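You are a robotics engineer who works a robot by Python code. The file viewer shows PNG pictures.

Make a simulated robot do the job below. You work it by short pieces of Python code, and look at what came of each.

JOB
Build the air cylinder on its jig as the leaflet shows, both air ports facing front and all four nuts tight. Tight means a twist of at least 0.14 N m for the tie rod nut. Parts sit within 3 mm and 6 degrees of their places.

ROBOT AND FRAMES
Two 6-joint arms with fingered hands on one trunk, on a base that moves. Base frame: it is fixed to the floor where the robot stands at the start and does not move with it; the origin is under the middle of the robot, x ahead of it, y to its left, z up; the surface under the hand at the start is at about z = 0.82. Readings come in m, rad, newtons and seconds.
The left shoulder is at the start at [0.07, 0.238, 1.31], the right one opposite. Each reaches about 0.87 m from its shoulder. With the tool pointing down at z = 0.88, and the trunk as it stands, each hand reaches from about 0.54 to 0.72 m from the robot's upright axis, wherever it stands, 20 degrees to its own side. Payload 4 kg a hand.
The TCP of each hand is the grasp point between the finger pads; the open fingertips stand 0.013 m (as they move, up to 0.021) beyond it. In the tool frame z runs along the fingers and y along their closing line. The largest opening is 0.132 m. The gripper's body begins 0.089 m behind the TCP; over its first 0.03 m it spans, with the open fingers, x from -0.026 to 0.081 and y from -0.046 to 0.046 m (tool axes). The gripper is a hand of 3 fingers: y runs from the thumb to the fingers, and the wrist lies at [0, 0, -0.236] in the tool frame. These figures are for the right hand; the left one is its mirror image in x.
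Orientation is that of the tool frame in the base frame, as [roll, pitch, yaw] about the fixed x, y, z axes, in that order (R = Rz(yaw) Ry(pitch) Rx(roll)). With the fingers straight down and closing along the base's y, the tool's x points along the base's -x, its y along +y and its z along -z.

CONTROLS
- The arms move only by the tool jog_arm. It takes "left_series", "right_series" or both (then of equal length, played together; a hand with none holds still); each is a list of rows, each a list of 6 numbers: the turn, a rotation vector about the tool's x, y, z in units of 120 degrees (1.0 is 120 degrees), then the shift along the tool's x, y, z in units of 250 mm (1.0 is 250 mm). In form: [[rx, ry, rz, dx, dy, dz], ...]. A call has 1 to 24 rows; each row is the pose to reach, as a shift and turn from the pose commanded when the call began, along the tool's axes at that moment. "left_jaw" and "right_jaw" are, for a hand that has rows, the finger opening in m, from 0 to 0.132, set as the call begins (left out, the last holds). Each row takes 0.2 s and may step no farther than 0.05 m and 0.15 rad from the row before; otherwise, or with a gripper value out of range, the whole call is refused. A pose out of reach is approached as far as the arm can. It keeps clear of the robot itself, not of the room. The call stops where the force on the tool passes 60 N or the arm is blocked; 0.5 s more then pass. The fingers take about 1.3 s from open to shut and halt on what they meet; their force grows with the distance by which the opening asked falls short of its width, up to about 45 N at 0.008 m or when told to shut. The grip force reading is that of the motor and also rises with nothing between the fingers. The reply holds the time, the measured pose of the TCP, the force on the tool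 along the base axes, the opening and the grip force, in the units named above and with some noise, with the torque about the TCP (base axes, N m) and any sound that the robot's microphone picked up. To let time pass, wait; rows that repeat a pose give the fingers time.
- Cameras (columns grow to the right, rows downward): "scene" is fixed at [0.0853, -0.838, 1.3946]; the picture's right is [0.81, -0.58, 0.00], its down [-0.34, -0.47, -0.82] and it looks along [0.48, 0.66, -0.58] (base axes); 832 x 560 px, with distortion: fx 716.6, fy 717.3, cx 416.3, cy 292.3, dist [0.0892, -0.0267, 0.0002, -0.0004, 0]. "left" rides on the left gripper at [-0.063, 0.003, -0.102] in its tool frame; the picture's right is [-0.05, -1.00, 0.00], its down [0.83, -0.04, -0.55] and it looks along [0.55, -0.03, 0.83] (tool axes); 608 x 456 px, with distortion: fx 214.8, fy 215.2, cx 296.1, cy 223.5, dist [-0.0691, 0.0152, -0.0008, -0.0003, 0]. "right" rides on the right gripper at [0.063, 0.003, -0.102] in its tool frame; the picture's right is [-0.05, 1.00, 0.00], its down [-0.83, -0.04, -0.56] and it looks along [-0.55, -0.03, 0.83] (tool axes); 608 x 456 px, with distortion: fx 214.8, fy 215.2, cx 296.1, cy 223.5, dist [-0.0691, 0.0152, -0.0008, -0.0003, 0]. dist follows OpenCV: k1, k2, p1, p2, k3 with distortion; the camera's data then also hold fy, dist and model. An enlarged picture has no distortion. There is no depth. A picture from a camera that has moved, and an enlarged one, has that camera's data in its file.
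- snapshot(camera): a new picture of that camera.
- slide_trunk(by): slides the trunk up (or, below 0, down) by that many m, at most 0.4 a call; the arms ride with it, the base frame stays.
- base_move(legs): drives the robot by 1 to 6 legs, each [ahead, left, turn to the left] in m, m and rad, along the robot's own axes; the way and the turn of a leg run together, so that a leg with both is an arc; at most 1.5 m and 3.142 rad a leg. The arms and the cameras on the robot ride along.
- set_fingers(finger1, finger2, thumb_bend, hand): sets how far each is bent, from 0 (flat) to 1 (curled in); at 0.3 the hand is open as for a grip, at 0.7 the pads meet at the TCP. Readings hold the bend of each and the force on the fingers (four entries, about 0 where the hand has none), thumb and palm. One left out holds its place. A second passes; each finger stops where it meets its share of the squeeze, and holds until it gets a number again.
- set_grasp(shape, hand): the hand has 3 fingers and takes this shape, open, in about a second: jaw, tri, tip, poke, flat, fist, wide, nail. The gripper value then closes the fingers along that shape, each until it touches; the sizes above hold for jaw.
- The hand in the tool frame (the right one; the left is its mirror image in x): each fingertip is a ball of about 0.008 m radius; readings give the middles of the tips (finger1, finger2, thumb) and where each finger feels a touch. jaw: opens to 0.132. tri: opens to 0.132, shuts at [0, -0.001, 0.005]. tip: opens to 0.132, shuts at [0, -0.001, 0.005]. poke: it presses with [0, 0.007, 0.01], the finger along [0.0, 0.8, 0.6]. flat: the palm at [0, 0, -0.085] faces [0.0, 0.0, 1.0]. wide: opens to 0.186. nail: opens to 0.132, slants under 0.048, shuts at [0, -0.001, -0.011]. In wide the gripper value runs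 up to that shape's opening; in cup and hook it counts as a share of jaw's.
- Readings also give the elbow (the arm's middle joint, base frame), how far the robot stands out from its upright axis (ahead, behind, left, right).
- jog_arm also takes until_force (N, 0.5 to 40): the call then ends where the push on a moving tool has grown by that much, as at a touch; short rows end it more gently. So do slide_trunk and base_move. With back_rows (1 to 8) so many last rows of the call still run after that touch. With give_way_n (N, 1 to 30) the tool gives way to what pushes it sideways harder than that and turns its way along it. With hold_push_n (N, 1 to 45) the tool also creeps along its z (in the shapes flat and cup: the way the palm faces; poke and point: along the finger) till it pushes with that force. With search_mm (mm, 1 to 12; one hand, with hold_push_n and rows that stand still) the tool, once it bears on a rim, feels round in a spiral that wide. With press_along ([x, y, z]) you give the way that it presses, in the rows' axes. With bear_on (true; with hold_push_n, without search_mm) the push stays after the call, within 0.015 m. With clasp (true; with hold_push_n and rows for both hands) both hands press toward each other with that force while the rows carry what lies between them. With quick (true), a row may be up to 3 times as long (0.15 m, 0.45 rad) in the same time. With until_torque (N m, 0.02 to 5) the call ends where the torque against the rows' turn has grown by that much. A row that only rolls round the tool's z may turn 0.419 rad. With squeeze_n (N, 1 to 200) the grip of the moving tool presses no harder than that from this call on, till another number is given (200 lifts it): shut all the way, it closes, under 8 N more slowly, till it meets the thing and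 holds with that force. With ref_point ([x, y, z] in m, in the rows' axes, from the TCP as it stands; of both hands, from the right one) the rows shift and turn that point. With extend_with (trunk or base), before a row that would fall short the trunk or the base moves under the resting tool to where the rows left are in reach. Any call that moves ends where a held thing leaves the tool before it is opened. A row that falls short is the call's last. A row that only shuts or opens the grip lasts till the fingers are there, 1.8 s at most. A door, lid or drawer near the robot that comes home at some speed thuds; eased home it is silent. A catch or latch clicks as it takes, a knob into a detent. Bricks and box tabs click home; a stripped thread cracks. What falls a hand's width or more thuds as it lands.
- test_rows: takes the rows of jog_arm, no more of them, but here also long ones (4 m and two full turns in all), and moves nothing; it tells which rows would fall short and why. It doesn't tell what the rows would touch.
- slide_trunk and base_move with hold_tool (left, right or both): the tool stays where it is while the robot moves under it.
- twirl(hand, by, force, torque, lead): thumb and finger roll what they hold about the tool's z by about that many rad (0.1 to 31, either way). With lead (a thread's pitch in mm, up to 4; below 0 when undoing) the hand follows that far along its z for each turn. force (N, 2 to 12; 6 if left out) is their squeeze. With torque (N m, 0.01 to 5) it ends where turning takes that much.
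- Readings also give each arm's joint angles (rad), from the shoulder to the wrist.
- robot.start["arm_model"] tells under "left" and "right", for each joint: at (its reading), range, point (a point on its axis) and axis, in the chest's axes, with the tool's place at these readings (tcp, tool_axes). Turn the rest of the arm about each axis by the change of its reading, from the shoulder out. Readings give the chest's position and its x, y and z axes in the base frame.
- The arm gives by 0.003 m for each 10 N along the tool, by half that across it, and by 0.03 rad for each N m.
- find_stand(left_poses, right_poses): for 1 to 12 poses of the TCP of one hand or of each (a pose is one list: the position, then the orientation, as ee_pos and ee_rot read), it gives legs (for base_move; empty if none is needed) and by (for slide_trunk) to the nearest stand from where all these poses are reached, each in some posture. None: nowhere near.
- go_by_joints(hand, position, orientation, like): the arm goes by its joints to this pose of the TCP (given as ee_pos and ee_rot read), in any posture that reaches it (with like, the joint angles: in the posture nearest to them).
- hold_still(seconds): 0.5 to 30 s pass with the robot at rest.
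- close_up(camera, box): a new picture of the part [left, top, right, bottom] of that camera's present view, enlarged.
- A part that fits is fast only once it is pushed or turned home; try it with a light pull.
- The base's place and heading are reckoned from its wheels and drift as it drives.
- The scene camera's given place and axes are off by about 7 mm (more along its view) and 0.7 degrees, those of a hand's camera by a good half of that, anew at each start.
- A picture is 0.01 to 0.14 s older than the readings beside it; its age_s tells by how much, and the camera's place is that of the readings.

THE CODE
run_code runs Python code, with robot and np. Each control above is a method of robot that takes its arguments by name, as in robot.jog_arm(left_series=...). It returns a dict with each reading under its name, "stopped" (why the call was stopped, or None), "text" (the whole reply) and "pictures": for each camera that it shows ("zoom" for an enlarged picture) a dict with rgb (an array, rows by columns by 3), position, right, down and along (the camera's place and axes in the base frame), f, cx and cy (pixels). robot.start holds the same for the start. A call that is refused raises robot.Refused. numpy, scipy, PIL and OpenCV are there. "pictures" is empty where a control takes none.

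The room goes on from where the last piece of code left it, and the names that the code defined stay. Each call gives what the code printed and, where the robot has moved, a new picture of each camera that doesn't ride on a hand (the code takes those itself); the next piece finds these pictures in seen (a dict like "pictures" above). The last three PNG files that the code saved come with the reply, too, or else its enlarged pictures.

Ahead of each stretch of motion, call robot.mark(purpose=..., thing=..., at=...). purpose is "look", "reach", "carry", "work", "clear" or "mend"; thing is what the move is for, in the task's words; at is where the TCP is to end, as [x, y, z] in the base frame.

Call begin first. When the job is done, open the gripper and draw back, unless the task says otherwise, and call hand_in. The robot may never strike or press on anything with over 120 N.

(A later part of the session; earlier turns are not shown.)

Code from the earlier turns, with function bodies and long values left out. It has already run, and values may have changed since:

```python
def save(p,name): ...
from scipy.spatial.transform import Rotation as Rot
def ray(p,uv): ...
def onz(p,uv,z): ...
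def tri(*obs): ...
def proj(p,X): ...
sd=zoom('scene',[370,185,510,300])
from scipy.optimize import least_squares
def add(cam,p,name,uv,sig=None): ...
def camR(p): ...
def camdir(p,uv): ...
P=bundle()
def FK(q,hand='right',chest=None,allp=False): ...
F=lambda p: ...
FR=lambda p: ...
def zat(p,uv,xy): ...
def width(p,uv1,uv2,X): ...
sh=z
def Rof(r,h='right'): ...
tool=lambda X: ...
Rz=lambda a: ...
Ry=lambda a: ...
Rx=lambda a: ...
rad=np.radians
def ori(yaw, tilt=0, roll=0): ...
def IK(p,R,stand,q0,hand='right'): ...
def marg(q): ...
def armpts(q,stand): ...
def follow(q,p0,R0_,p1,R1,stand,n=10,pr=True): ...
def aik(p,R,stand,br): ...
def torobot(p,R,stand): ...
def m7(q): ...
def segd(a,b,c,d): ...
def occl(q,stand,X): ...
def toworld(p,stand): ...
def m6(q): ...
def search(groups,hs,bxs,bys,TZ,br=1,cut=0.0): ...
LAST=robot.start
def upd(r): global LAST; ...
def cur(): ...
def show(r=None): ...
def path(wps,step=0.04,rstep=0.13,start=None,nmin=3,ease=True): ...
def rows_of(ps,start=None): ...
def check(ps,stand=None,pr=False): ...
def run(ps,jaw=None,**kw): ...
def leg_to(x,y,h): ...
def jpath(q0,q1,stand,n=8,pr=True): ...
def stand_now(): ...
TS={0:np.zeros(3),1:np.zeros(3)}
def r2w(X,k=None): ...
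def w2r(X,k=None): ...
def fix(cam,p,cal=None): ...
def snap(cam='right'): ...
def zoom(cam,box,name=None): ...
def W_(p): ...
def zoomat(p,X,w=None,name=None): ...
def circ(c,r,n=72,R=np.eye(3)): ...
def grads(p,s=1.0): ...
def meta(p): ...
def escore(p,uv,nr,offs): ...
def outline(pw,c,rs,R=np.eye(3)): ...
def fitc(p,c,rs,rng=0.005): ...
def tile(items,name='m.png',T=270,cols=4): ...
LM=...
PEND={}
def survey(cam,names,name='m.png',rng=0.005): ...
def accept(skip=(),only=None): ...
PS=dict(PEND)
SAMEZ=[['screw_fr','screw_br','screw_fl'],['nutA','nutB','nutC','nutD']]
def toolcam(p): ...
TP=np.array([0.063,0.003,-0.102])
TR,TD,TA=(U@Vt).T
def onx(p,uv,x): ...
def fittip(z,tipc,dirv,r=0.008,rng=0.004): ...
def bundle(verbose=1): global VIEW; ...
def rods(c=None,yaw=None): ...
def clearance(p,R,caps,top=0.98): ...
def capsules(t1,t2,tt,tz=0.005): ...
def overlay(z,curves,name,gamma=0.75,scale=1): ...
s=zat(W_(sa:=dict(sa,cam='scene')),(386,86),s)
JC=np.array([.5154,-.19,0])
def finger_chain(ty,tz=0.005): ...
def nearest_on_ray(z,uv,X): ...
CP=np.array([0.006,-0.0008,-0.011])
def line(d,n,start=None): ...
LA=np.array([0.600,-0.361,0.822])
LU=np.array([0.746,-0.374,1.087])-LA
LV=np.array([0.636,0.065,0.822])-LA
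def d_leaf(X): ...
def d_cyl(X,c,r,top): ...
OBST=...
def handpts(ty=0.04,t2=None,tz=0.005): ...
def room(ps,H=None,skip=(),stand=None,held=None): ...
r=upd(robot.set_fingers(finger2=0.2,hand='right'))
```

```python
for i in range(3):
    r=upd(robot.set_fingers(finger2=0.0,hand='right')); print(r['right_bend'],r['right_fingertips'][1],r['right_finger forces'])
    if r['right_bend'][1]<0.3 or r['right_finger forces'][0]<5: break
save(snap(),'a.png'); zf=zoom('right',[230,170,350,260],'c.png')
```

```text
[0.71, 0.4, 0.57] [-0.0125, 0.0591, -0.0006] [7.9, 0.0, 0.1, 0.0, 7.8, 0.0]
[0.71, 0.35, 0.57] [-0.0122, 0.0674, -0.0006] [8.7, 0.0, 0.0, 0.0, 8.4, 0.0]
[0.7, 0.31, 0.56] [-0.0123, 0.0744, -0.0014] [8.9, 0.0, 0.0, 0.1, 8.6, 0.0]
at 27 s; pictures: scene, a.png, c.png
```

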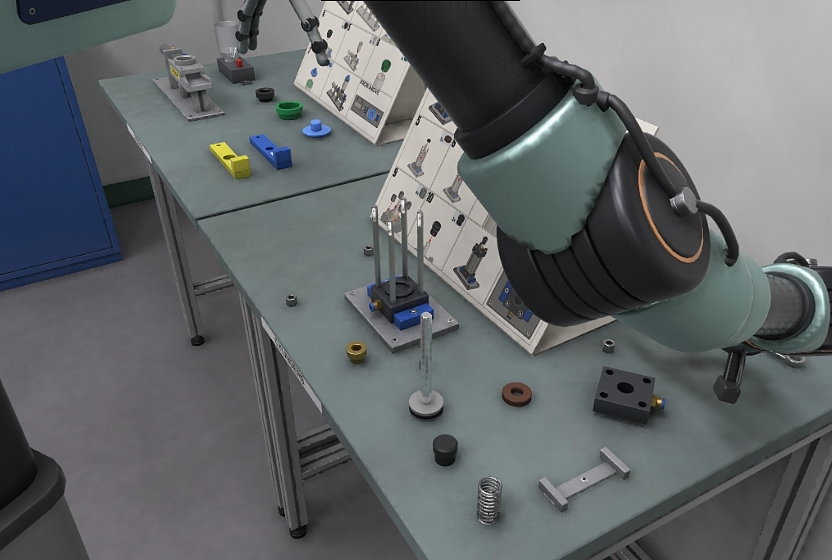

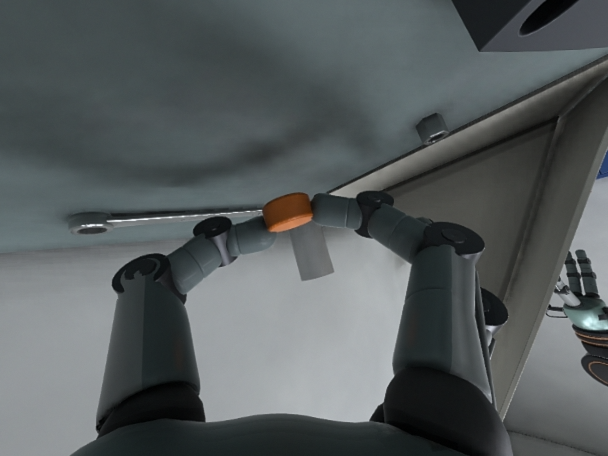

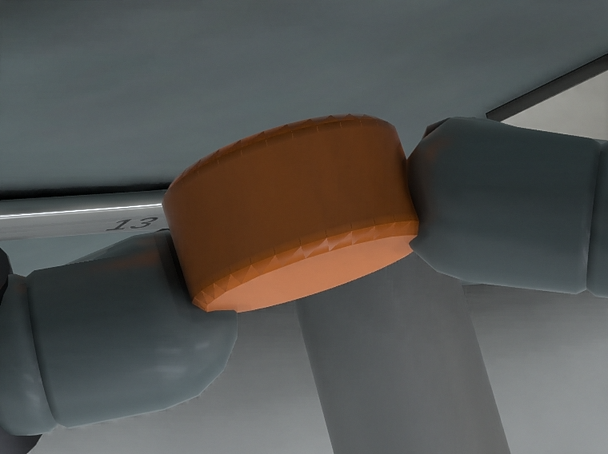

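```python
def polyd(uv,curve):
    a=curve[:-1]; u=curve[1:]-a; t=np.clip(((uv-a)*u).sum(1)/(u*u).sum(1),0,1); v=uv-a-t[:,None]*u; d=np.linalg.norm(v,axis=1); i=d.argmin()
    return d[i]*np.sign(u[i,0]*v[i,1]-u[i,1]*v[i,0])
def fitcyl(views,c0,R0_,sp=0.004,sr=0.15,spx=1.0):
    # views: list of (camera, circles[(r,dz,[uv..])], sides[(r,[uv..])]); axis = R[:,2]
    def pose(x): return c0+x[:3],R0_@Rot.from_rotvec([x[3],x[4],0]).as_matrix()
    def res(x):
        c,R=pose(x); out=[]
        for pw,cs,ss in views:
            for r,dz,U in cs:
                k=proj(pw,circ(c+dz*R[:,2],r,120,R)); k=np.vstack([k,k[:1]]); out+=[polyd(np.array(u,float),k)/spx for u in U]
            for r,U in ss:
                for u in U:
                    o,d=ray(pw,u); n=np.cross(d,R[:,2]); n/=np.linalg.norm(n); out.append((abs(n@(c-o))-r)*pw['f']/np.linalg.norm(c-o)/spx)
        return np.r_[out,x[:3]/sp,x[3:]/sr]
    s=least_squares(res,np.zeros(5),x_scale=[.001]*3+[.02]*2,diff_step=None,loss='soft_l1'); print('fit residual px',np.round(s.fun[:-5]*spx,1)); return pose(s.x)
pc,Rc=cur()
cb,Rbt=fitcyl([(toolcam(zf),[(0.012,-0.001,[(270,255),(340,231),(380,223),(215,284)]),(0.011,0,[(300,297),(360,272),(240,311),(265,268),(345,245)]),(0.011,-0.012,[(250,137),(330,116),(200,160),(365,116)])],[(0.012,[(165,212),(180,258),(405,150),(413,200)])])],CP+Rc.T@[0,0,0.002],Rc.T)
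print(cb,'axis world',Rc@Rbt[:,2],'rel C world',Rc@(cb-CP))
AXB=Rbt[:,2]
def level(R,ax):
    v=R@ax; k=np.cross(v,[0,0,1.]); return Rot.from_rotvec(k/np.linalg.norm(k)*np.arcsin(np.linalg.norm(k))).as_matrix()@R
def capsules2():
    out=[]
    for x,sg,T,Dp,Pp,rs in ((0.012,1,(.017,-.011),(.036,-.022),(.054,-.052),(.0115,.010,.0085)),(-0.012,1,(.074,-.001),(.072,-.022),(.063,-.053),(.0115,.010,.0085)),(0,-1,(.017,-.013),(.037,-.020),(.056,-.052),(.012,.011,.009))):
        c=[np.array([x,sg*p[0],p[1]]) for p in ((.034,-.089),Pp,Dp,T)]; out+=[(c[i],c[i+1],rs[i]) for i in range(3)]
    return out
for az in (78,81,84.5,88):
  for th,ro in ((48,17),(48,14),(50,14)):
    R=ori(az,th,ro); print(az,th,ro,np.degrees(np.arccos((R@AXB)[2])).round(1),clearance(np.r_[JC[:2],0.874]-R@cb,R,capsules2()))
```

```text
fit residual px [ 0.1  0.7 -0.5 -2.7  0.8 -2.6  0.3  3.2 -0.8 -0.1  0.1  0.6 -0.1  0.1 -0.3  5.1 -4.1]
[ 0.0046  0.0001 -0.013 ] axis world [-0.0434  0.05    0.9978] rel C world [-0.0006 -0.0001  0.0025]
78 48 17 4.0 [15.2 11.9  6.   2.5 25.  28.7 20.7  1.5  0.8  0.3]
78 48 14 6.2 [16.3 11.2  6.7  4.3 27.3 30.6 19.9  2.4  1.7  1.5]
78 50 14 6.3 [17.  11.   6.6  5.8 26.8 30.7 20.5  2.4  1.7  3.9]
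81 48 17 4.0 [14.7 10.4  7.   2.3 25.  29.7 20.6  2.9  2.2  1. ]
81 48 14 6.2 [15.8  9.6  7.6  4.1 25.9 31.7 19.8  3.9  3.2  2.2]
81 50 14 6.3 [16.5  9.5  7.5  5.5 25.4 31.8 20.5  3.9  3.2  4.7]
84.5 48 17 4.0 [14.3  8.6  6.9  2.1 23.4 31.  20.7  4.7  3.9  1.9]
84.5 48 14 6.2 [15.3  7.9  6.1  3.9 24.3 33.  19.9  5.6  4.9  3.1]
84.5 50 14 6.3 [16.   7.7  6.   5.4 23.8 33.1 20.6  5.6  4.8  5.7]
88 48 17 4.0 [13.9  6.9  5.4  2.  21.8 32.3 20.8  6.4  5.6  2.9]
88 48 14 6.2 [15.   6.1  4.5  3.9 22.8 34.4 20.   7.4  6.4  4.2]
88 50 14 6.3 [15.7  5.9  4.4  5.3 22.3 34.5 20.8  7.4  6.4  6.8]
at 27 s; pictures: none, as the robot has not moved
```

```python
def at(X,R,c): return (np.array(X,float)-R@c,R)
Jr=w2r(JC); RJ=ori(87-np.degrees(TS[1][2]),50,16)
OBST.pop('bumper',None)
wp=[at([.68,-.48,.90],ori(60,48,17),cb),at([.585,-.42,.95],ori(68,49,17),cb),at([.53,-.29,1.005],ori(80,50,16),cb),at([Jr[0],Jr[1],1.006],RJ,cb)]
ps=path(wp,step=0.035); H=handpts(0.018,0.075,-0.011); print(len(ps),check(ps),room(ps,H))
print(check([at([Jr[0],Jr[1],z],RJ,cb) for z in (.95,.9,.875)]))
```

```text
15 [0.7, 0.91, 0.84, 0.72, 0.62, 0.55, 0.51, 0.51, 0.49, 0.43, 0.41, 0.41, 0.43, 0.45, 0.46] {'leaf': (0.032, 2), 'table': (0.039, 0), 'head': (0.034, 0), 'jig': (0.013, 14)}
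[0.51, 0.49, 0.48]
at 27 s; pictures: none, as the robot has not moved
```

```python
r=run(ps); show(); pc,Rc=cur(); print(r2w(pc+Rc@cb))
p=snap(); save(p,'a.png'); zf=zoom('right',[180,30,420,240],'c.png')
overlay(zf,[circ(x+[0,0,.979],.003,12) for x in rods()]+[circ(P['spig'],.014,36),circ(r2w(pc+Rc@cb),.011,24,Rc@Rbt)],'b.png',scale=1.6)
```

```text
stopped: None | t 30.6 pos [0.5149, -0.1842, 0.9994] rot [ 162.1   47.6 -116.9] F [-0.2, 0.4, 0.6] T [0.0, 0.01, 0.02] open 0.0199 grip 7.3
  tips [[0.0117, 0.0172, -0.0101], [-0.0123, 0.0758, -0.0014], [0.0004, -0.0159, -0.0115]] bend [0.7, 0.29, 0.55] ff [7.8, 0.0, 0.0, 0.0, 7.8, 0.0] q [-0.295, 0.148, 0.0, 2.075, -2.26, 1.29, 0.808] chest z 1.4295
[ 0.5125 -0.192   1.0044]
at 31 s; pictures: scene, a.png, c.png, b.png
```

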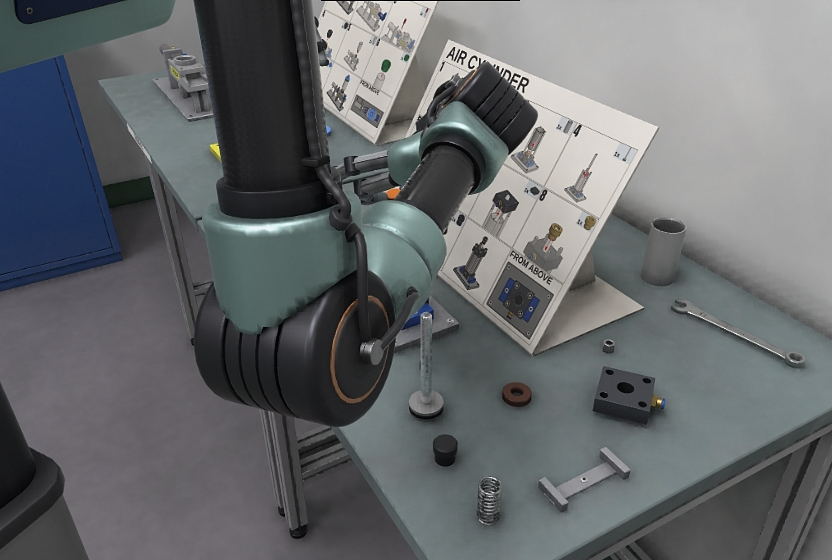

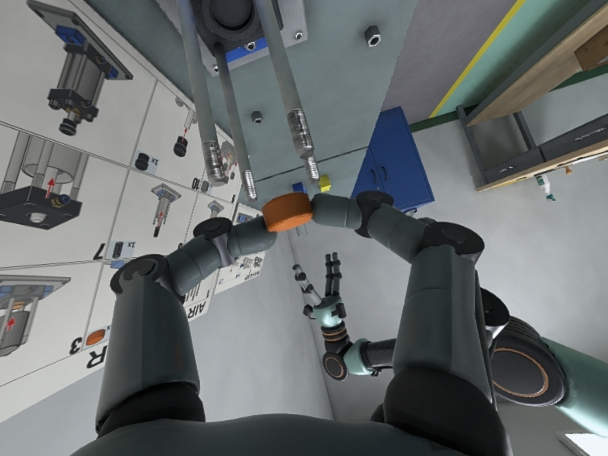

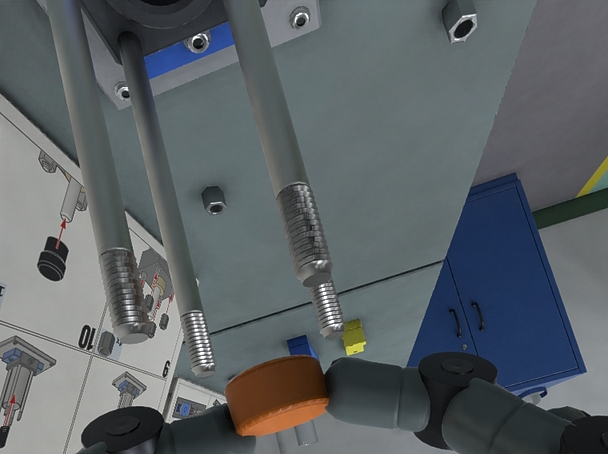

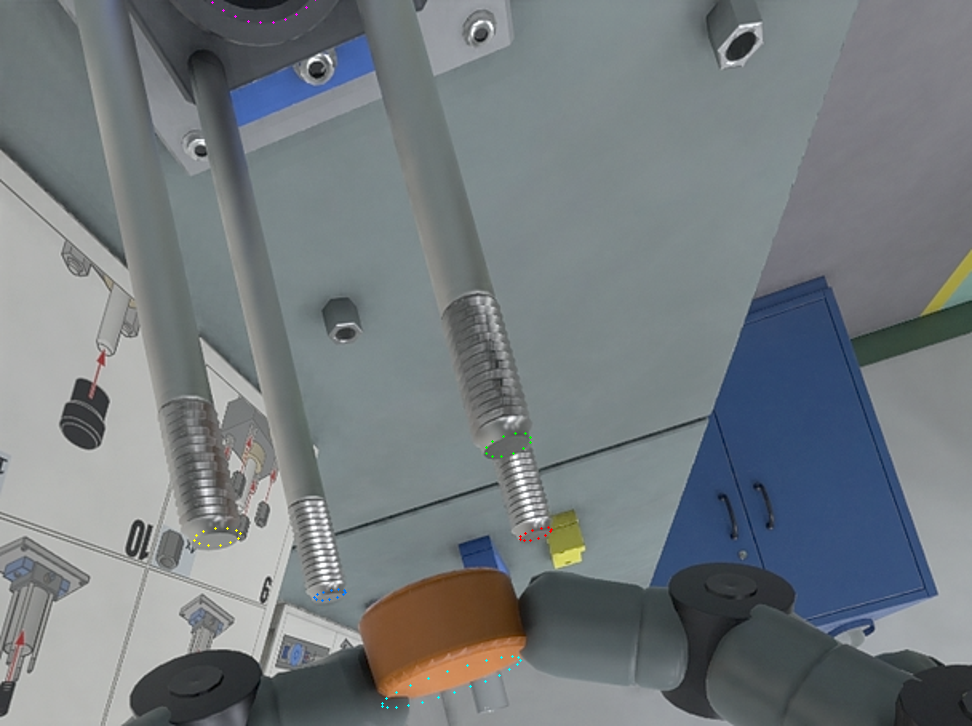

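```python
sh['cam']='scene'; sh['stand']=0; sd['cam']='scene'; sd['stand']=0
items=[]
for n,x in zip(('FL','FR','BL','BR'),rods()):
    P[n]=x+[0,0,0.9792]; LM[n]=[0.0028]
    c,uv,o=fitc(sd,P[n],LM[n],0.0015); items.append((sd,c,uv,'%s %.1f %.1f'%(n,*(o*1e3)))); PS[n]=c
tile(items,'a.png')
LM['spig']=[0.014,0.018,(0.0125,-0.0015)]
survey('right',['FL','FR','BL','BR','nutA','nutB','screw_fl','spig'],'b.png',0.002)
zf=zoom('right',[230,170,350,260],'c.png')
```

```text
at 31 s; pictures: a.png, b.png, c.png
```

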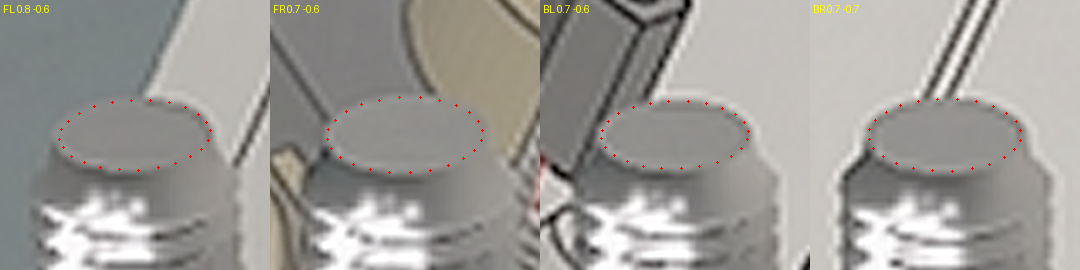

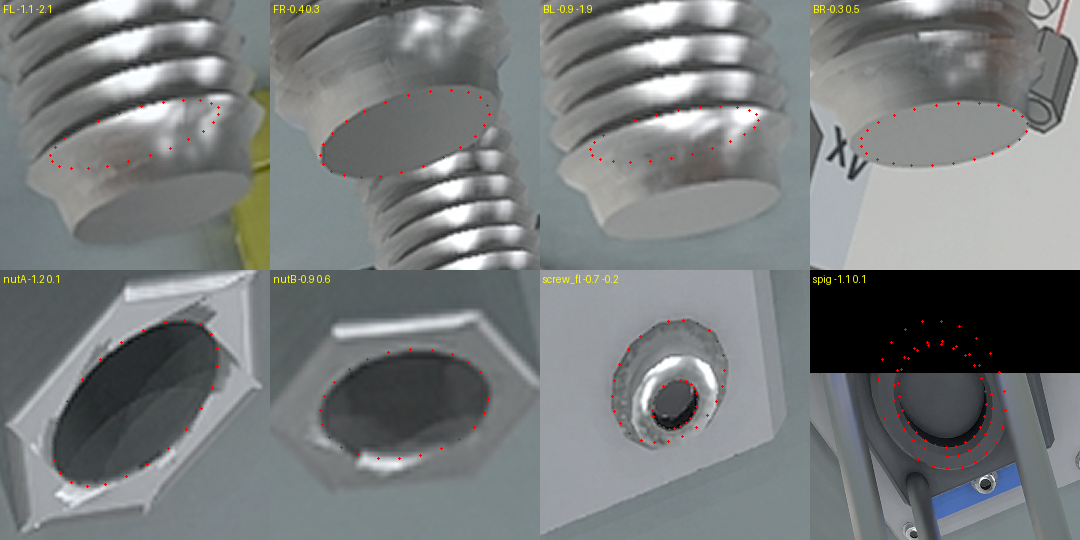

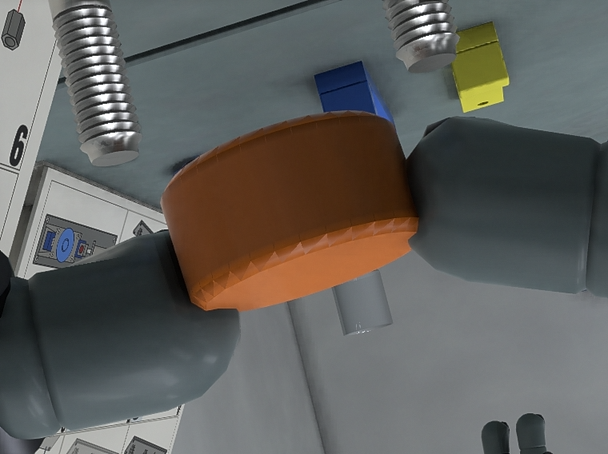

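```python
for n in ('FL','FR','BL','BR'): add('scene',sd,n,PS[n])
SAMEZ.append(['FL','FR','BL','BR'])
keep=dict(PEND); survey('right',['FL','BL'],'b.png',0.0008); keep.update(PEND); PEND.update(keep); accept(skip=('spig',)); bundle()
def toolpose(p):
    RM=np.stack([TR,TD,TA],1); R=camR(p)@RM.T; return np.array(p['position'])-R@TP,R
def sync():
    # take the tool pose from the hand camera's (less noisy) pose
    global LAST
    p=snap(); a,R=toolpose(p); LAST=dict(LAST); LAST['right_ee_pos']=a.round(5).tolist(); LAST['right_ee_rot']=Rot.from_matrix(R).as_euler('xyz').tolist(); return p
print(cur()[0]); p=sync(); print(cur()[0])
RT=np.array([P[n] for n in ('FL','FR','BL','BR')]); JC=np.r_[RT.mean(0)[:2],0]
exj=(RT[2]+RT[3]-RT[0]-RT[1])/2; eyj=(RT[0]+RT[2]-RT[1]-RT[3])/2; print(JC,np.linalg.norm(exj),np.linalg.norm(eyj),np.degrees(np.arctan2(exj[1],exj[0])),np.degrees(np.arctan2(-eyj[0],eyj[1])))
print((P['screw_fl']+P['screw_br'])/2)
```

```text
{'scene': array([ 0.0135, -0.0072,  0.0056,  0.0003,  0.0045, -0.0024]), 'right': array([-0.0076, -0.0072, -0.0014,  0.0029, -0.002 ,  0.0007]), 'left': array([ 0.0047,  0.0063, -0.0007,  0.0025, -0.0017,  0.0001])} {0: array([0., 0., 0.]), 1: array([0.0002, 0.0045, 0.0038])} view rms [0.855  0.7126 0.4839 0.3805 0.236  0.2814] tips [0.904  0.68   0.7615 0.7511 0.8832]
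BL [ 0.5383 -0.1724  0.98  ] s0.1 r0.1
BR [ 0.5344 -0.2132  0.98  ] s0.1 r0.1
FL [ 0.4975 -0.1687  0.98  ] s0.1 r0.0
FR [ 0.4937 -0.2094  0.98  ] s0.1 r0.1
barrel [ 0.8645 -0.3343  0.9046] r0.8 s0.3 r0.3
bumper [ 0.7444 -0.4811  0.8319] r0.2 s0.4 r0.2 r0.1 r0.2
bush [ 0.4188 -0.2385  0.8402] r0.3 l0.4 r0.3 s0.2
cradle [ 0.5038 -0.536   0.824 ] s0.1 r0.2 r0.2
head [ 0.6228 -0.4824  0.8441] r0.1 s0.0 r0.0
knob [ 0.4092 -0.4295  0.8442] s0.2 r0.2 r0.4
nutA [ 0.4098 -0.083   0.8317] r0.4 l0.3 r0.1 s0.1 r0.1
nutB [ 0.5661 -0.0341  0.8316] l0.1 r0.3 s0.2 r0.3
nutC [ 0.6832 -0.4071  0.8316] r0.5 s0.3 r0.2 r0.4 r0.1
ring [ 0.5327 -0.4043  0.8296] s0.1 r0.3 r0.1
screw_blue [ 0.5125 -0.2285  0.8509] r0.5 r0.3 s0.2
screw_br [ 0.5517 -0.2549  0.8334] r0.6 r0.2 s0.2
screw_fl [ 0.4815 -0.1253  0.8333] r0.2 l0.3 s0.2 r0.2
screw_fr [ 0.4698 -0.2473  0.8333] r0.5 r0.3 s0.1
[ 0.5149 -0.1842  0.9994]
[ 0.5135 -0.1845  0.9985]
[ 0.516  -0.1909  0.    ] 0.04089275066723857 0.04087840538594268 -5.270258875274271 -5.461636996795573
[ 0.5166 -0.1901  0.8333]
at 31 s; pictures: b.png
```

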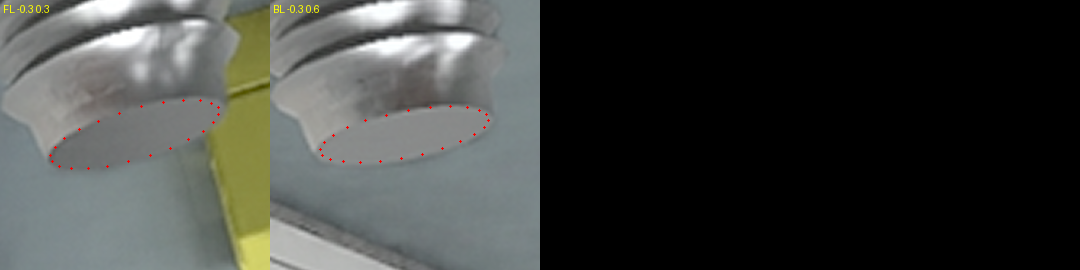

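```python
JC=np.array([0.5163,-0.1905,0]); JY=rad(-5.4); P['spig']=np.r_[JC[:2],0.864]
Jr=w2r(JC); cb=cb+[0.0002,0,0.0003]
pc,Rc=cur(); print(pc+Rc@cb,Jr)
ps=path([at([Jr[0],Jr[1],0.998],RJ,cb)],nmin=2,ease=False)
ps=ps+path([at([Jr[0],Jr[1],0.895],RJ,cb)],step=0.012,start=ps[-1]); print(len(ps))
r=run(ps,until_force=4); show(); p=sync(); pc,Rc=cur(); print(r2w(pc+Rc@cb))
save(p,'a.png'); zf=zoom('right',[190,100,380,250],'c.png')
overlay(zf,[circ(P['spig'],.014,48),circ(P['spig'],.018,48),circ(P['spig']-[0,0,.0045],.0195,48),circ(r2w(pc+Rc@cb),.011,24,Rc@Rbt)],'b.png',scale=1.6)
```

```text
[ 0.5114 -0.197   1.0031] [ 0.5164 -0.1949  0.    ]
13
stopped: None | t 35.5 pos [0.5204, -0.1813, 0.8909] rot [ 161.3   47.1 -117.6] F [-0.3, 0.7, 0.3] T [0.01, 0.02, -0.04] open 0.0199 grip 7.5
  tips [[0.0117, 0.0172, -0.0101], [-0.0123, 0.0758, -0.0014], [0.0004, -0.0159, -0.0115]] bend [0.7, 0.29, 0.55] ff [7.7, 0.0, 0.0, 0.1, 7.7, 0.0] q [-0.246, 0.093, 0.0, 1.693, -2.203, 1.114, 0.52] chest z 1.4295
[ 0.5184 -0.1878  0.8947]
at 36 s; pictures: scene, a.png, c.png, b.png
```

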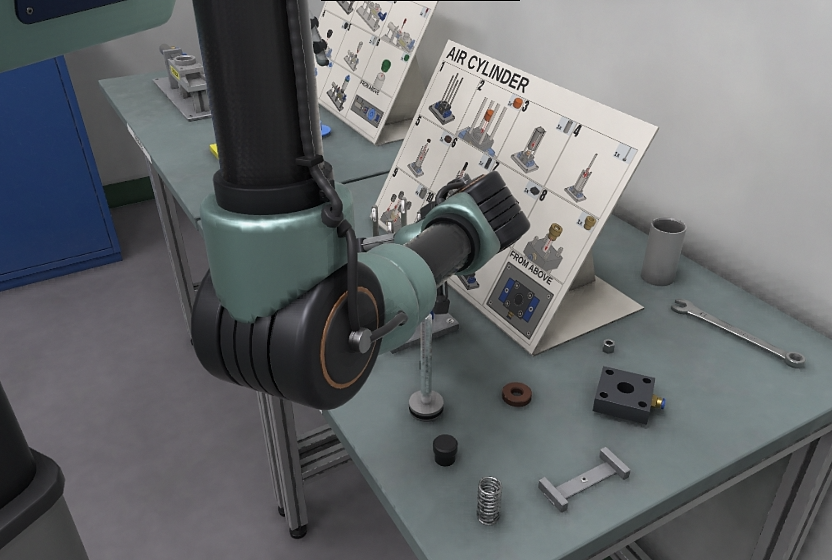

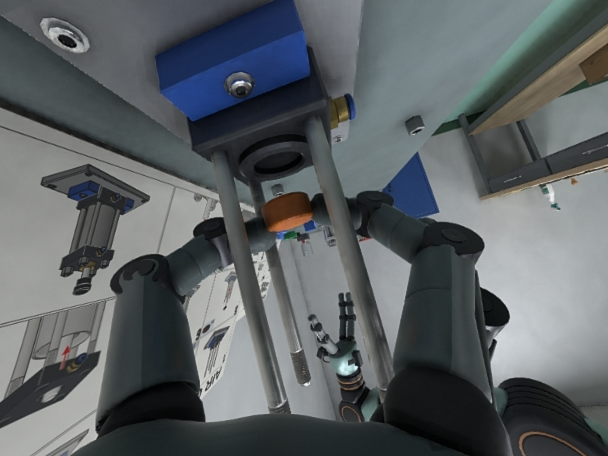

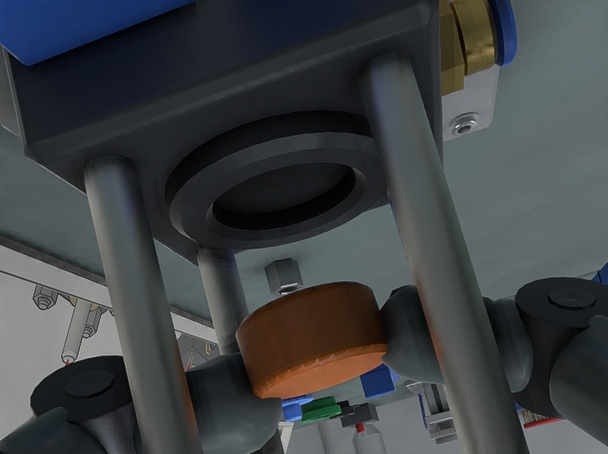

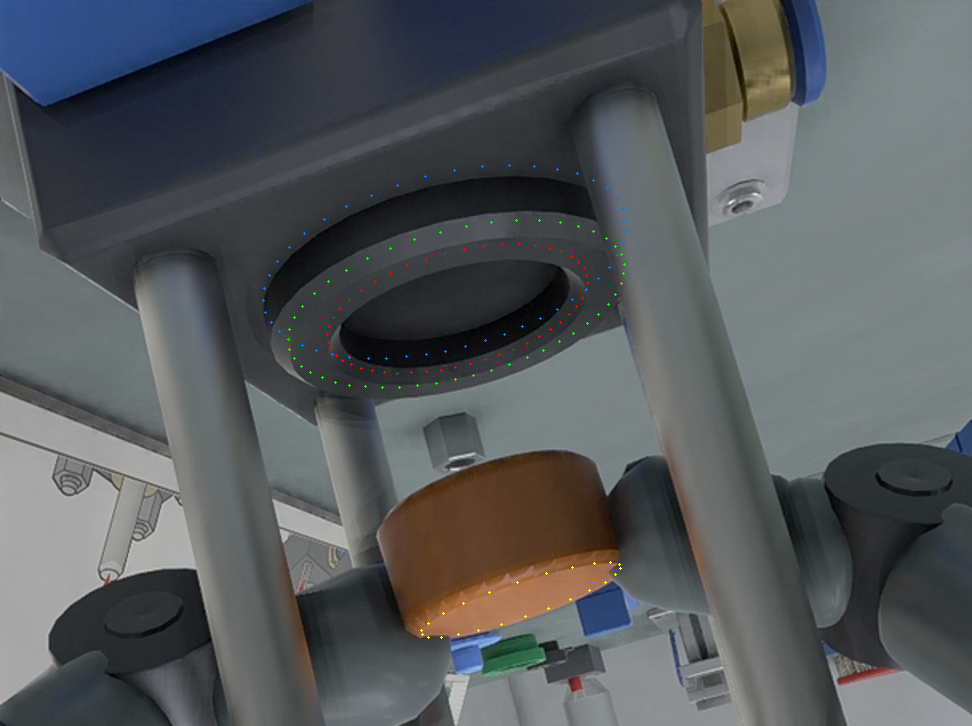

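```python
LM['spig']=[0.014,0.018,(0.0125,-0.0015),(0.0195,-0.0015)]
sa['stand']=0; c,uv,o=fitc(sa,P['spig'],LM['spig'],0.002); add('scene',sa,'spig',c); it=[(sa,c,uv,'%.1f %.1f'%tuple(o*1e3))]
_,z,c=keep['spig']; c,uv,o=fitc(z,P['spig'],LM['spig'],0.002); add('right',z,'spig',c); it.append((z,c,uv,'%.1f %.1f'%tuple(o*1e3))); tile(it,'a.png',T=400,cols=2)
survey('right',['spig','screw_blue','screw_br','screw_fl','nutA','nutB'],'b.png',0.002); accept(skip=('nutB',)); bundle()
```

```text
{'scene': array([ 0.0136, -0.0069,  0.0061,  0.    ,  0.0044, -0.0023]), 'right': array([-0.0072, -0.0075, -0.0008,  0.003 , -0.0019,  0.0007]), 'left': array([ 0.005 ,  0.0062, -0.0002,  0.0025, -0.0018, -0.0002])} {0: array([0., 0., 0.]), 1: array([0.0001, 0.0044, 0.0039])} view rms [0.8413 0.6466 0.4233 0.3624 0.2426 0.2829] tips [0.9163 0.6724 0.7412 0.7909 0.9326]
BL [ 0.5382 -0.1726  0.9802] s0.1 r0.1
BR [ 0.5343 -0.2133  0.9802] s0.2 r0.1
FL [ 0.4975 -0.1688  0.9802] s0.1 r0.0
FR [ 0.4937 -0.2095  0.9802] s0.1 r0.1
barrel [ 0.8644 -0.3344  0.9046] r0.8 s0.3 r0.3
bumper [ 0.7442 -0.4811  0.832 ] r0.2 s0.4 r0.2 r0.1 r0.2
bush [ 0.4188 -0.2385  0.8404] r0.3 l0.4 r0.3 s0.2
cradle [ 0.5036 -0.5359  0.824 ] s0.1 r0.1 r0.2
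head [ 0.6227 -0.4824  0.8442] r0.1 s0.0 r0.0
knob [ 0.4091 -0.4294  0.8444] s0.2 r0.2 r0.4
nutA [ 0.4099 -0.0829  0.8318] r0.3 l0.4 r0.2 s0.1 r0.1 r0.2
nutB [ 0.5661 -0.0341  0.8318] l0.1 r0.3 s0.2 r0.3
nutC [ 0.683  -0.4071  0.8317] r0.5 s0.3 r0.2 r0.4 r0.1
ring [ 0.5326 -0.4043  0.8297] s0.1 r0.3 r0.1
screw_blue [ 0.5126 -0.2284  0.8504] r0.4 r0.4 s0.5 r0.2
screw_br [ 0.5517 -0.2547  0.8336] r0.6 r0.4 s0.1 r0.1
screw_fl [ 0.4814 -0.1253  0.8335] r0.2 l0.5 s0.1 r0.2 r0.2
screw_fr [ 0.4698 -0.2473  0.8336] r0.5 r0.2 s0.2
spig [ 0.5163 -0.1906  0.865 ] s0.1 r0.1 r0.0
at 36 s; pictures: a.png, b.png
```

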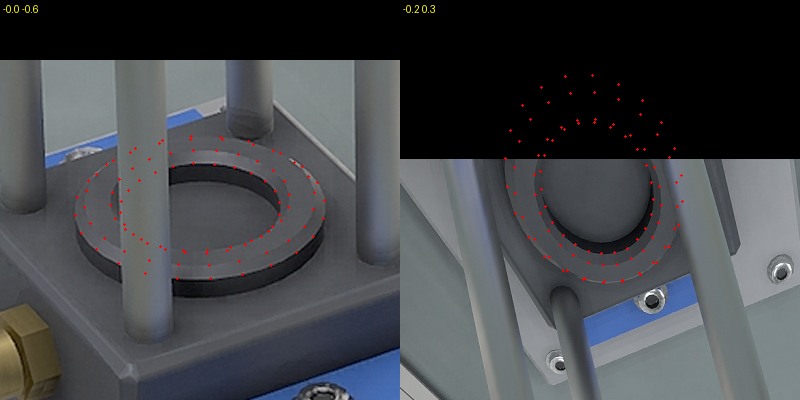

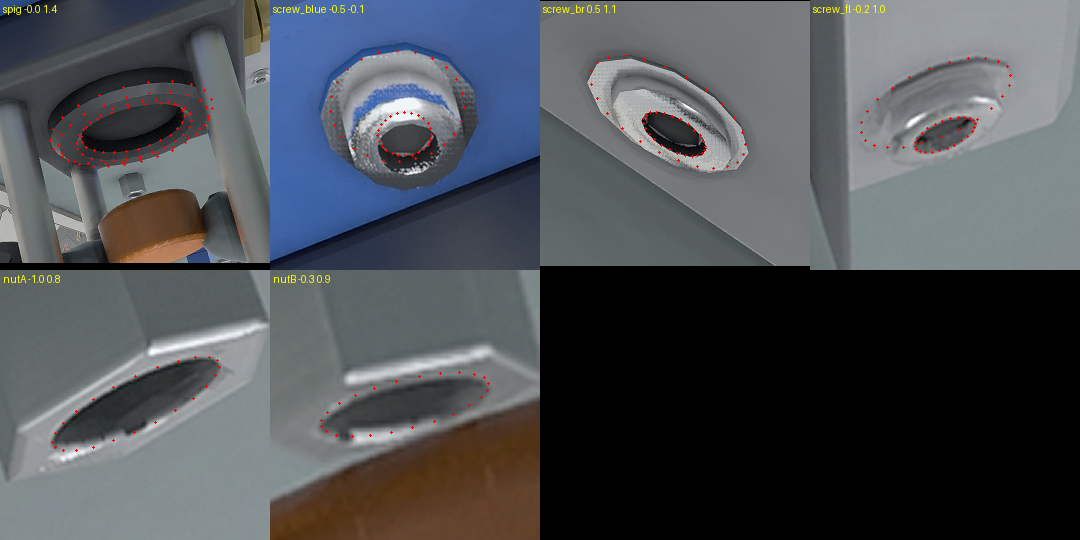

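```python
cbb=cb-0.012*AXB; Jr=w2r(P['spig']); pc,Rc=cur()
ps=path([at([Jr[0],Jr[1],0.868],Rc,cbb)],step=0.006)
r=run(ps,until_force=4); show(); p=sync(); pc,Rc=cur(); print(r2w(pc+Rc@cbb)-P['spig'])
zf=zoom('right',[210,140,370,260],'c.png')
overlay(zf,[circ(P['spig'],.014,48),circ(P['spig'],.018,48),circ(r2w(pc+Rc@cb),.011,24,Rc@Rbt),circ(r2w(pc+Rc@cbb),.011,24,Rc@Rbt)],'b.png',scale=1.6)
```

```text
stopped: None | t 36.8 pos [0.5172, -0.1837, 0.8746] rot [ 161.2   47.1 -117.6] F [0.0, -0.2, -0.4] T [0.02, 0.01, 0.01] open 0.0199 grip 8.0
  tips [[0.0117, 0.0172, -0.0101], [-0.0123, 0.0758, -0.0014], [0.0004, -0.0159, -0.0115]] bend [0.7, 0.29, 0.55] ff [7.9, 0.0, 0.0, 0.1, 7.7, 0.0] q [-0.246, 0.093, 0.0, 1.644, -2.182, 1.084, 0.478] chest z 1.4295
[-0.0005 -0.0021  0.0037]
at 37 s; pictures: scene, c.png, b.png
```

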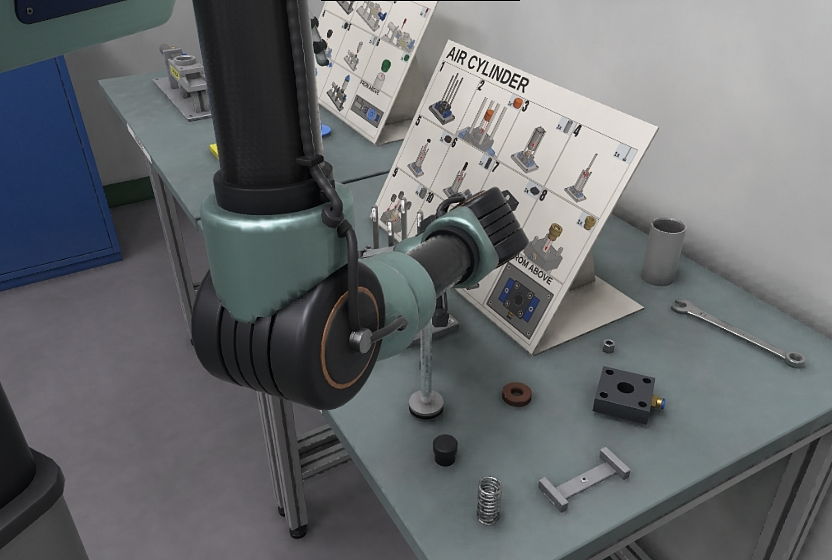

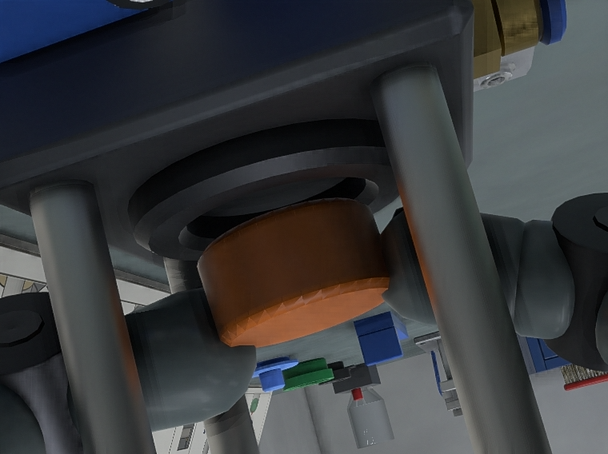

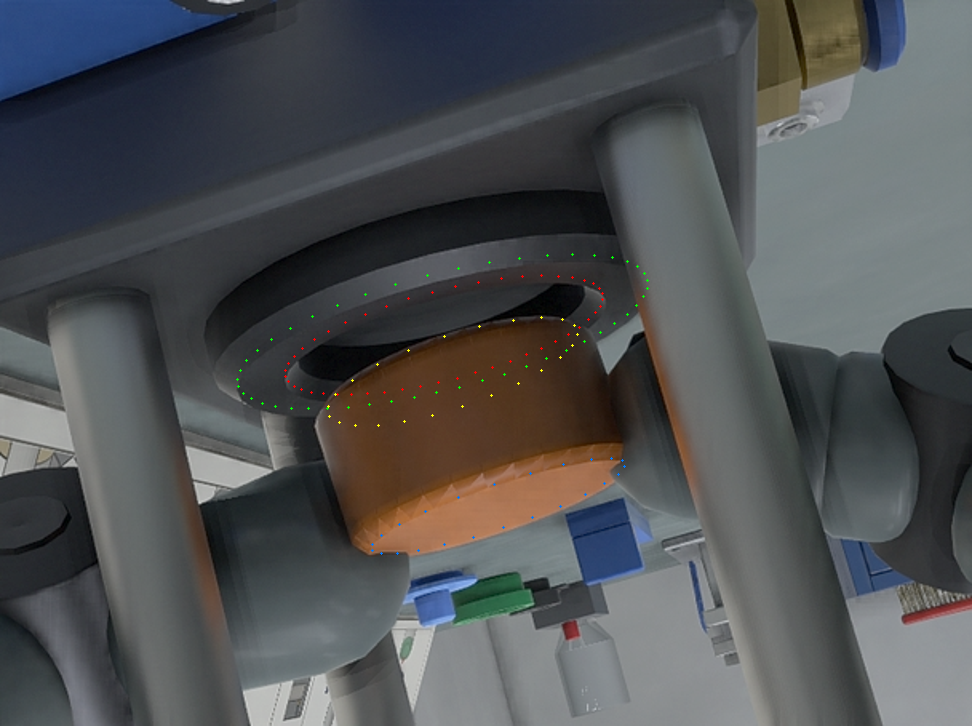

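```python
ps=line([0.0005,0.0019,-0.001],2); ps+=line([0,0,-0.0045],4,ps[-1])
r=run(ps,until_force=2.5); show(); p=sync(); pc,Rc=cur(); print(r2w(pc+Rc@cbb)-P['spig'],r.get('right_touch'))
zf=zoom('right',[210,140,370,260],'c.png')
overlay(zf,[circ(P['spig'],.014,48),circ(P['spig'],.018,48),circ(r2w(pc+Rc@cb),.011,24,Rc@Rbt),circ(r2w(pc+Rc@cbb),.011,24,Rc@Rbt)],'b.png',scale=1.6)
```

```text
stopped: stopped in row 6 (right hand): the force on the tool changed by as much as was asked; the commanded pose now lies on the row's line, as far along as the tool got | t 38.6 pos [0.5181, -0.1825, 0.8728] rot [ 161.3   47.2 -117.6] F [0.1, 1.4, -0.2] T [0.01, 0.03, -0.01] open 0.02 grip 7.9
  tips [[0.0119, 0.0166, -0.0109], [-0.0123, 0.0758, -0.0014], [0.0004, -0.0159, -0.0115]] bend [0.71, 0.29, 0.55] ff [8.7, 0.1, 0.0, 0.0, 8.2, 0.0] q [-0.239, 0.089, 0.0, 1.63, -2.183, 1.08, 0.469] chest z 1.4294
[-0.0004  0.0016 -0.0012] [[0.0111, 0.0111, -0.0113], None, [0.003, -0.0107, -0.0127]]
at 39 s; pictures: scene, c.png, b.png
```

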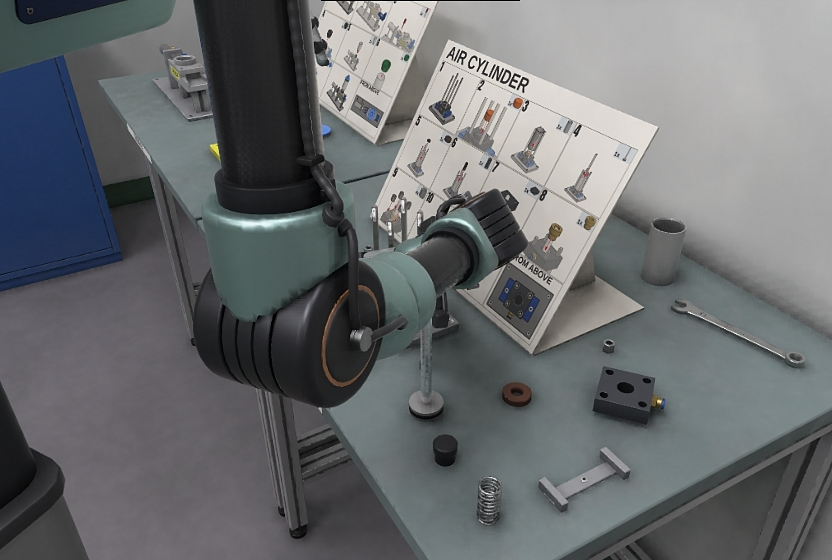

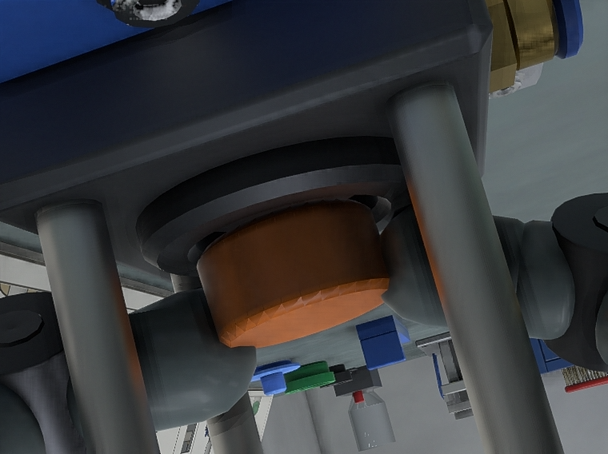

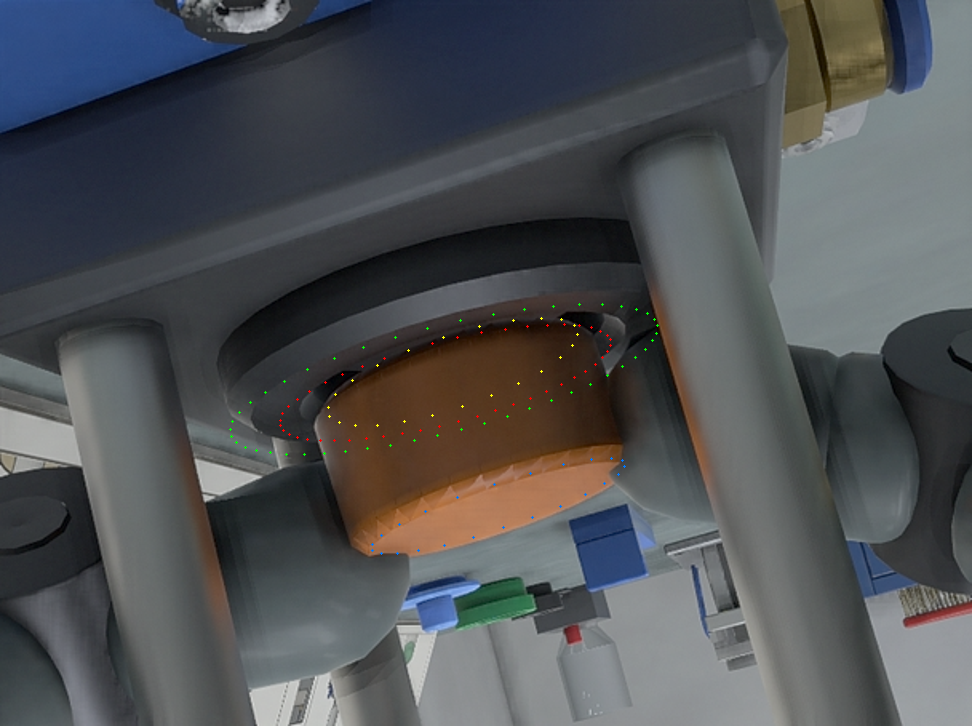

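```python
p=sync(); pc,Rc=cur(); print(pc,r2w(pc+Rc@cbb)-P['spig'],p['age_s'])
zf=zoom('right',[210,140,370,260],'c.png'); print(zf['position'],p['position'])
overlay(zf,[circ(P['spig'],.014,48),circ(P['spig'],.018,48),circ(r2w(pc+Rc@cb),.011,24,Rc@Rbt),circ(r2w(pc+Rc@cbb),.011,24,Rc@Rbt)],'b.png',scale=1.6)
```

```text
[ 0.5174 -0.1809  0.871 ] [-0.0004  0.0016 -0.0012] 0.044
[ 0.4909 -0.296   0.8915] [ 0.4909 -0.296   0.8915]
at 39 s; pictures: c.png, b.png
```

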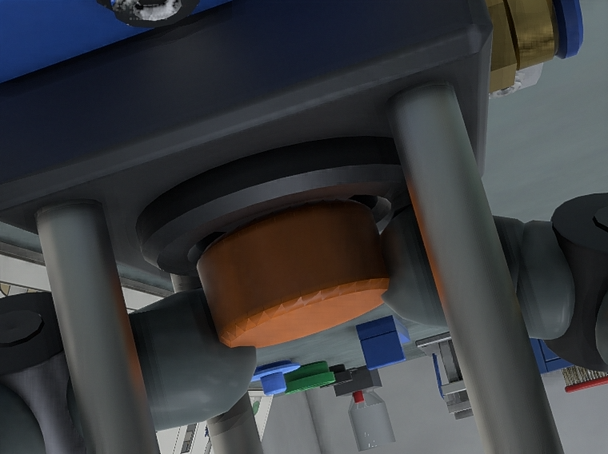

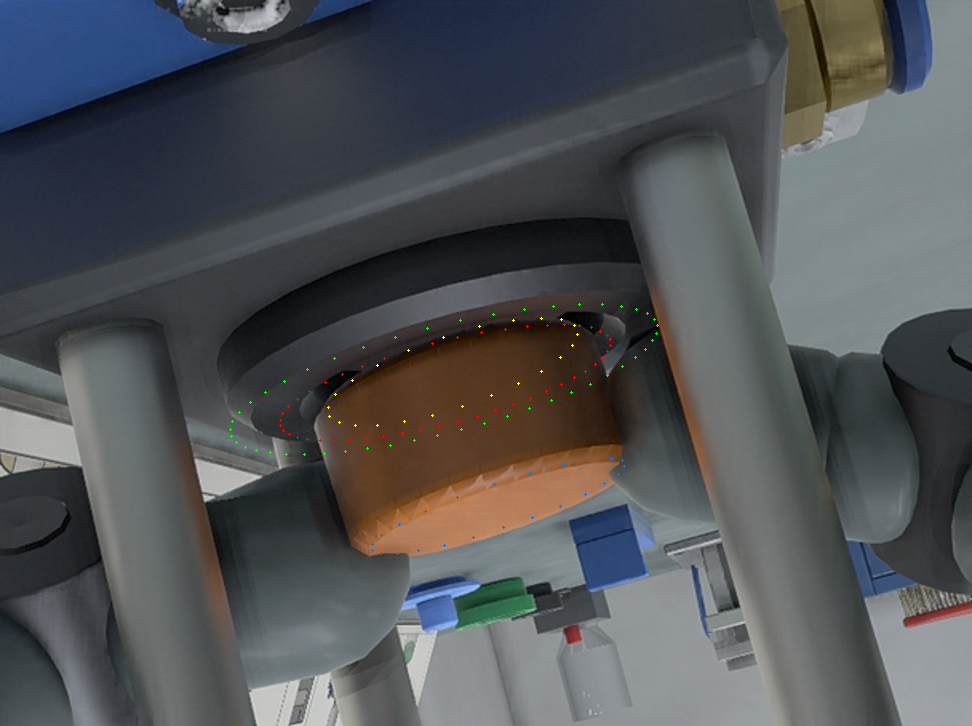

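```python
robot.mark(purpose="clear",thing="orange bumper",at=[0.53,-0.30,0.97])
r=upd(robot.set_fingers(finger1=0.5,thumb_bend=0.42,hand='right')); show(); print(r.get('right_touch'))
zf=zoom('right',[210,140,370,260],'c.png'); save(snap(),'a.png')
```

```text
stopped: None | t 39.9 pos [0.5179, -0.1823, 0.8727] rot [ 161.3   47.2 -117.6] F [0.4, 0.1, 0.3] T [-0.03, 0.01, 0.0] open 0.0508 grip 0.0
  tips [[0.0122, 0.0241, -0.005], [-0.0124, 0.0848, -0.0022], [-0.0005, -0.0403, 0.0]] bend [0.62, 0.21, 0.43] ff [0.1, 0.0, 0.0, 0.0, 0.1, 0.1] q [-0.241, 0.089, 0.0, 1.628, -2.183, 1.08, 0.469] chest z 1.4295
None
at 40 s; pictures: scene, c.png, a.png
```

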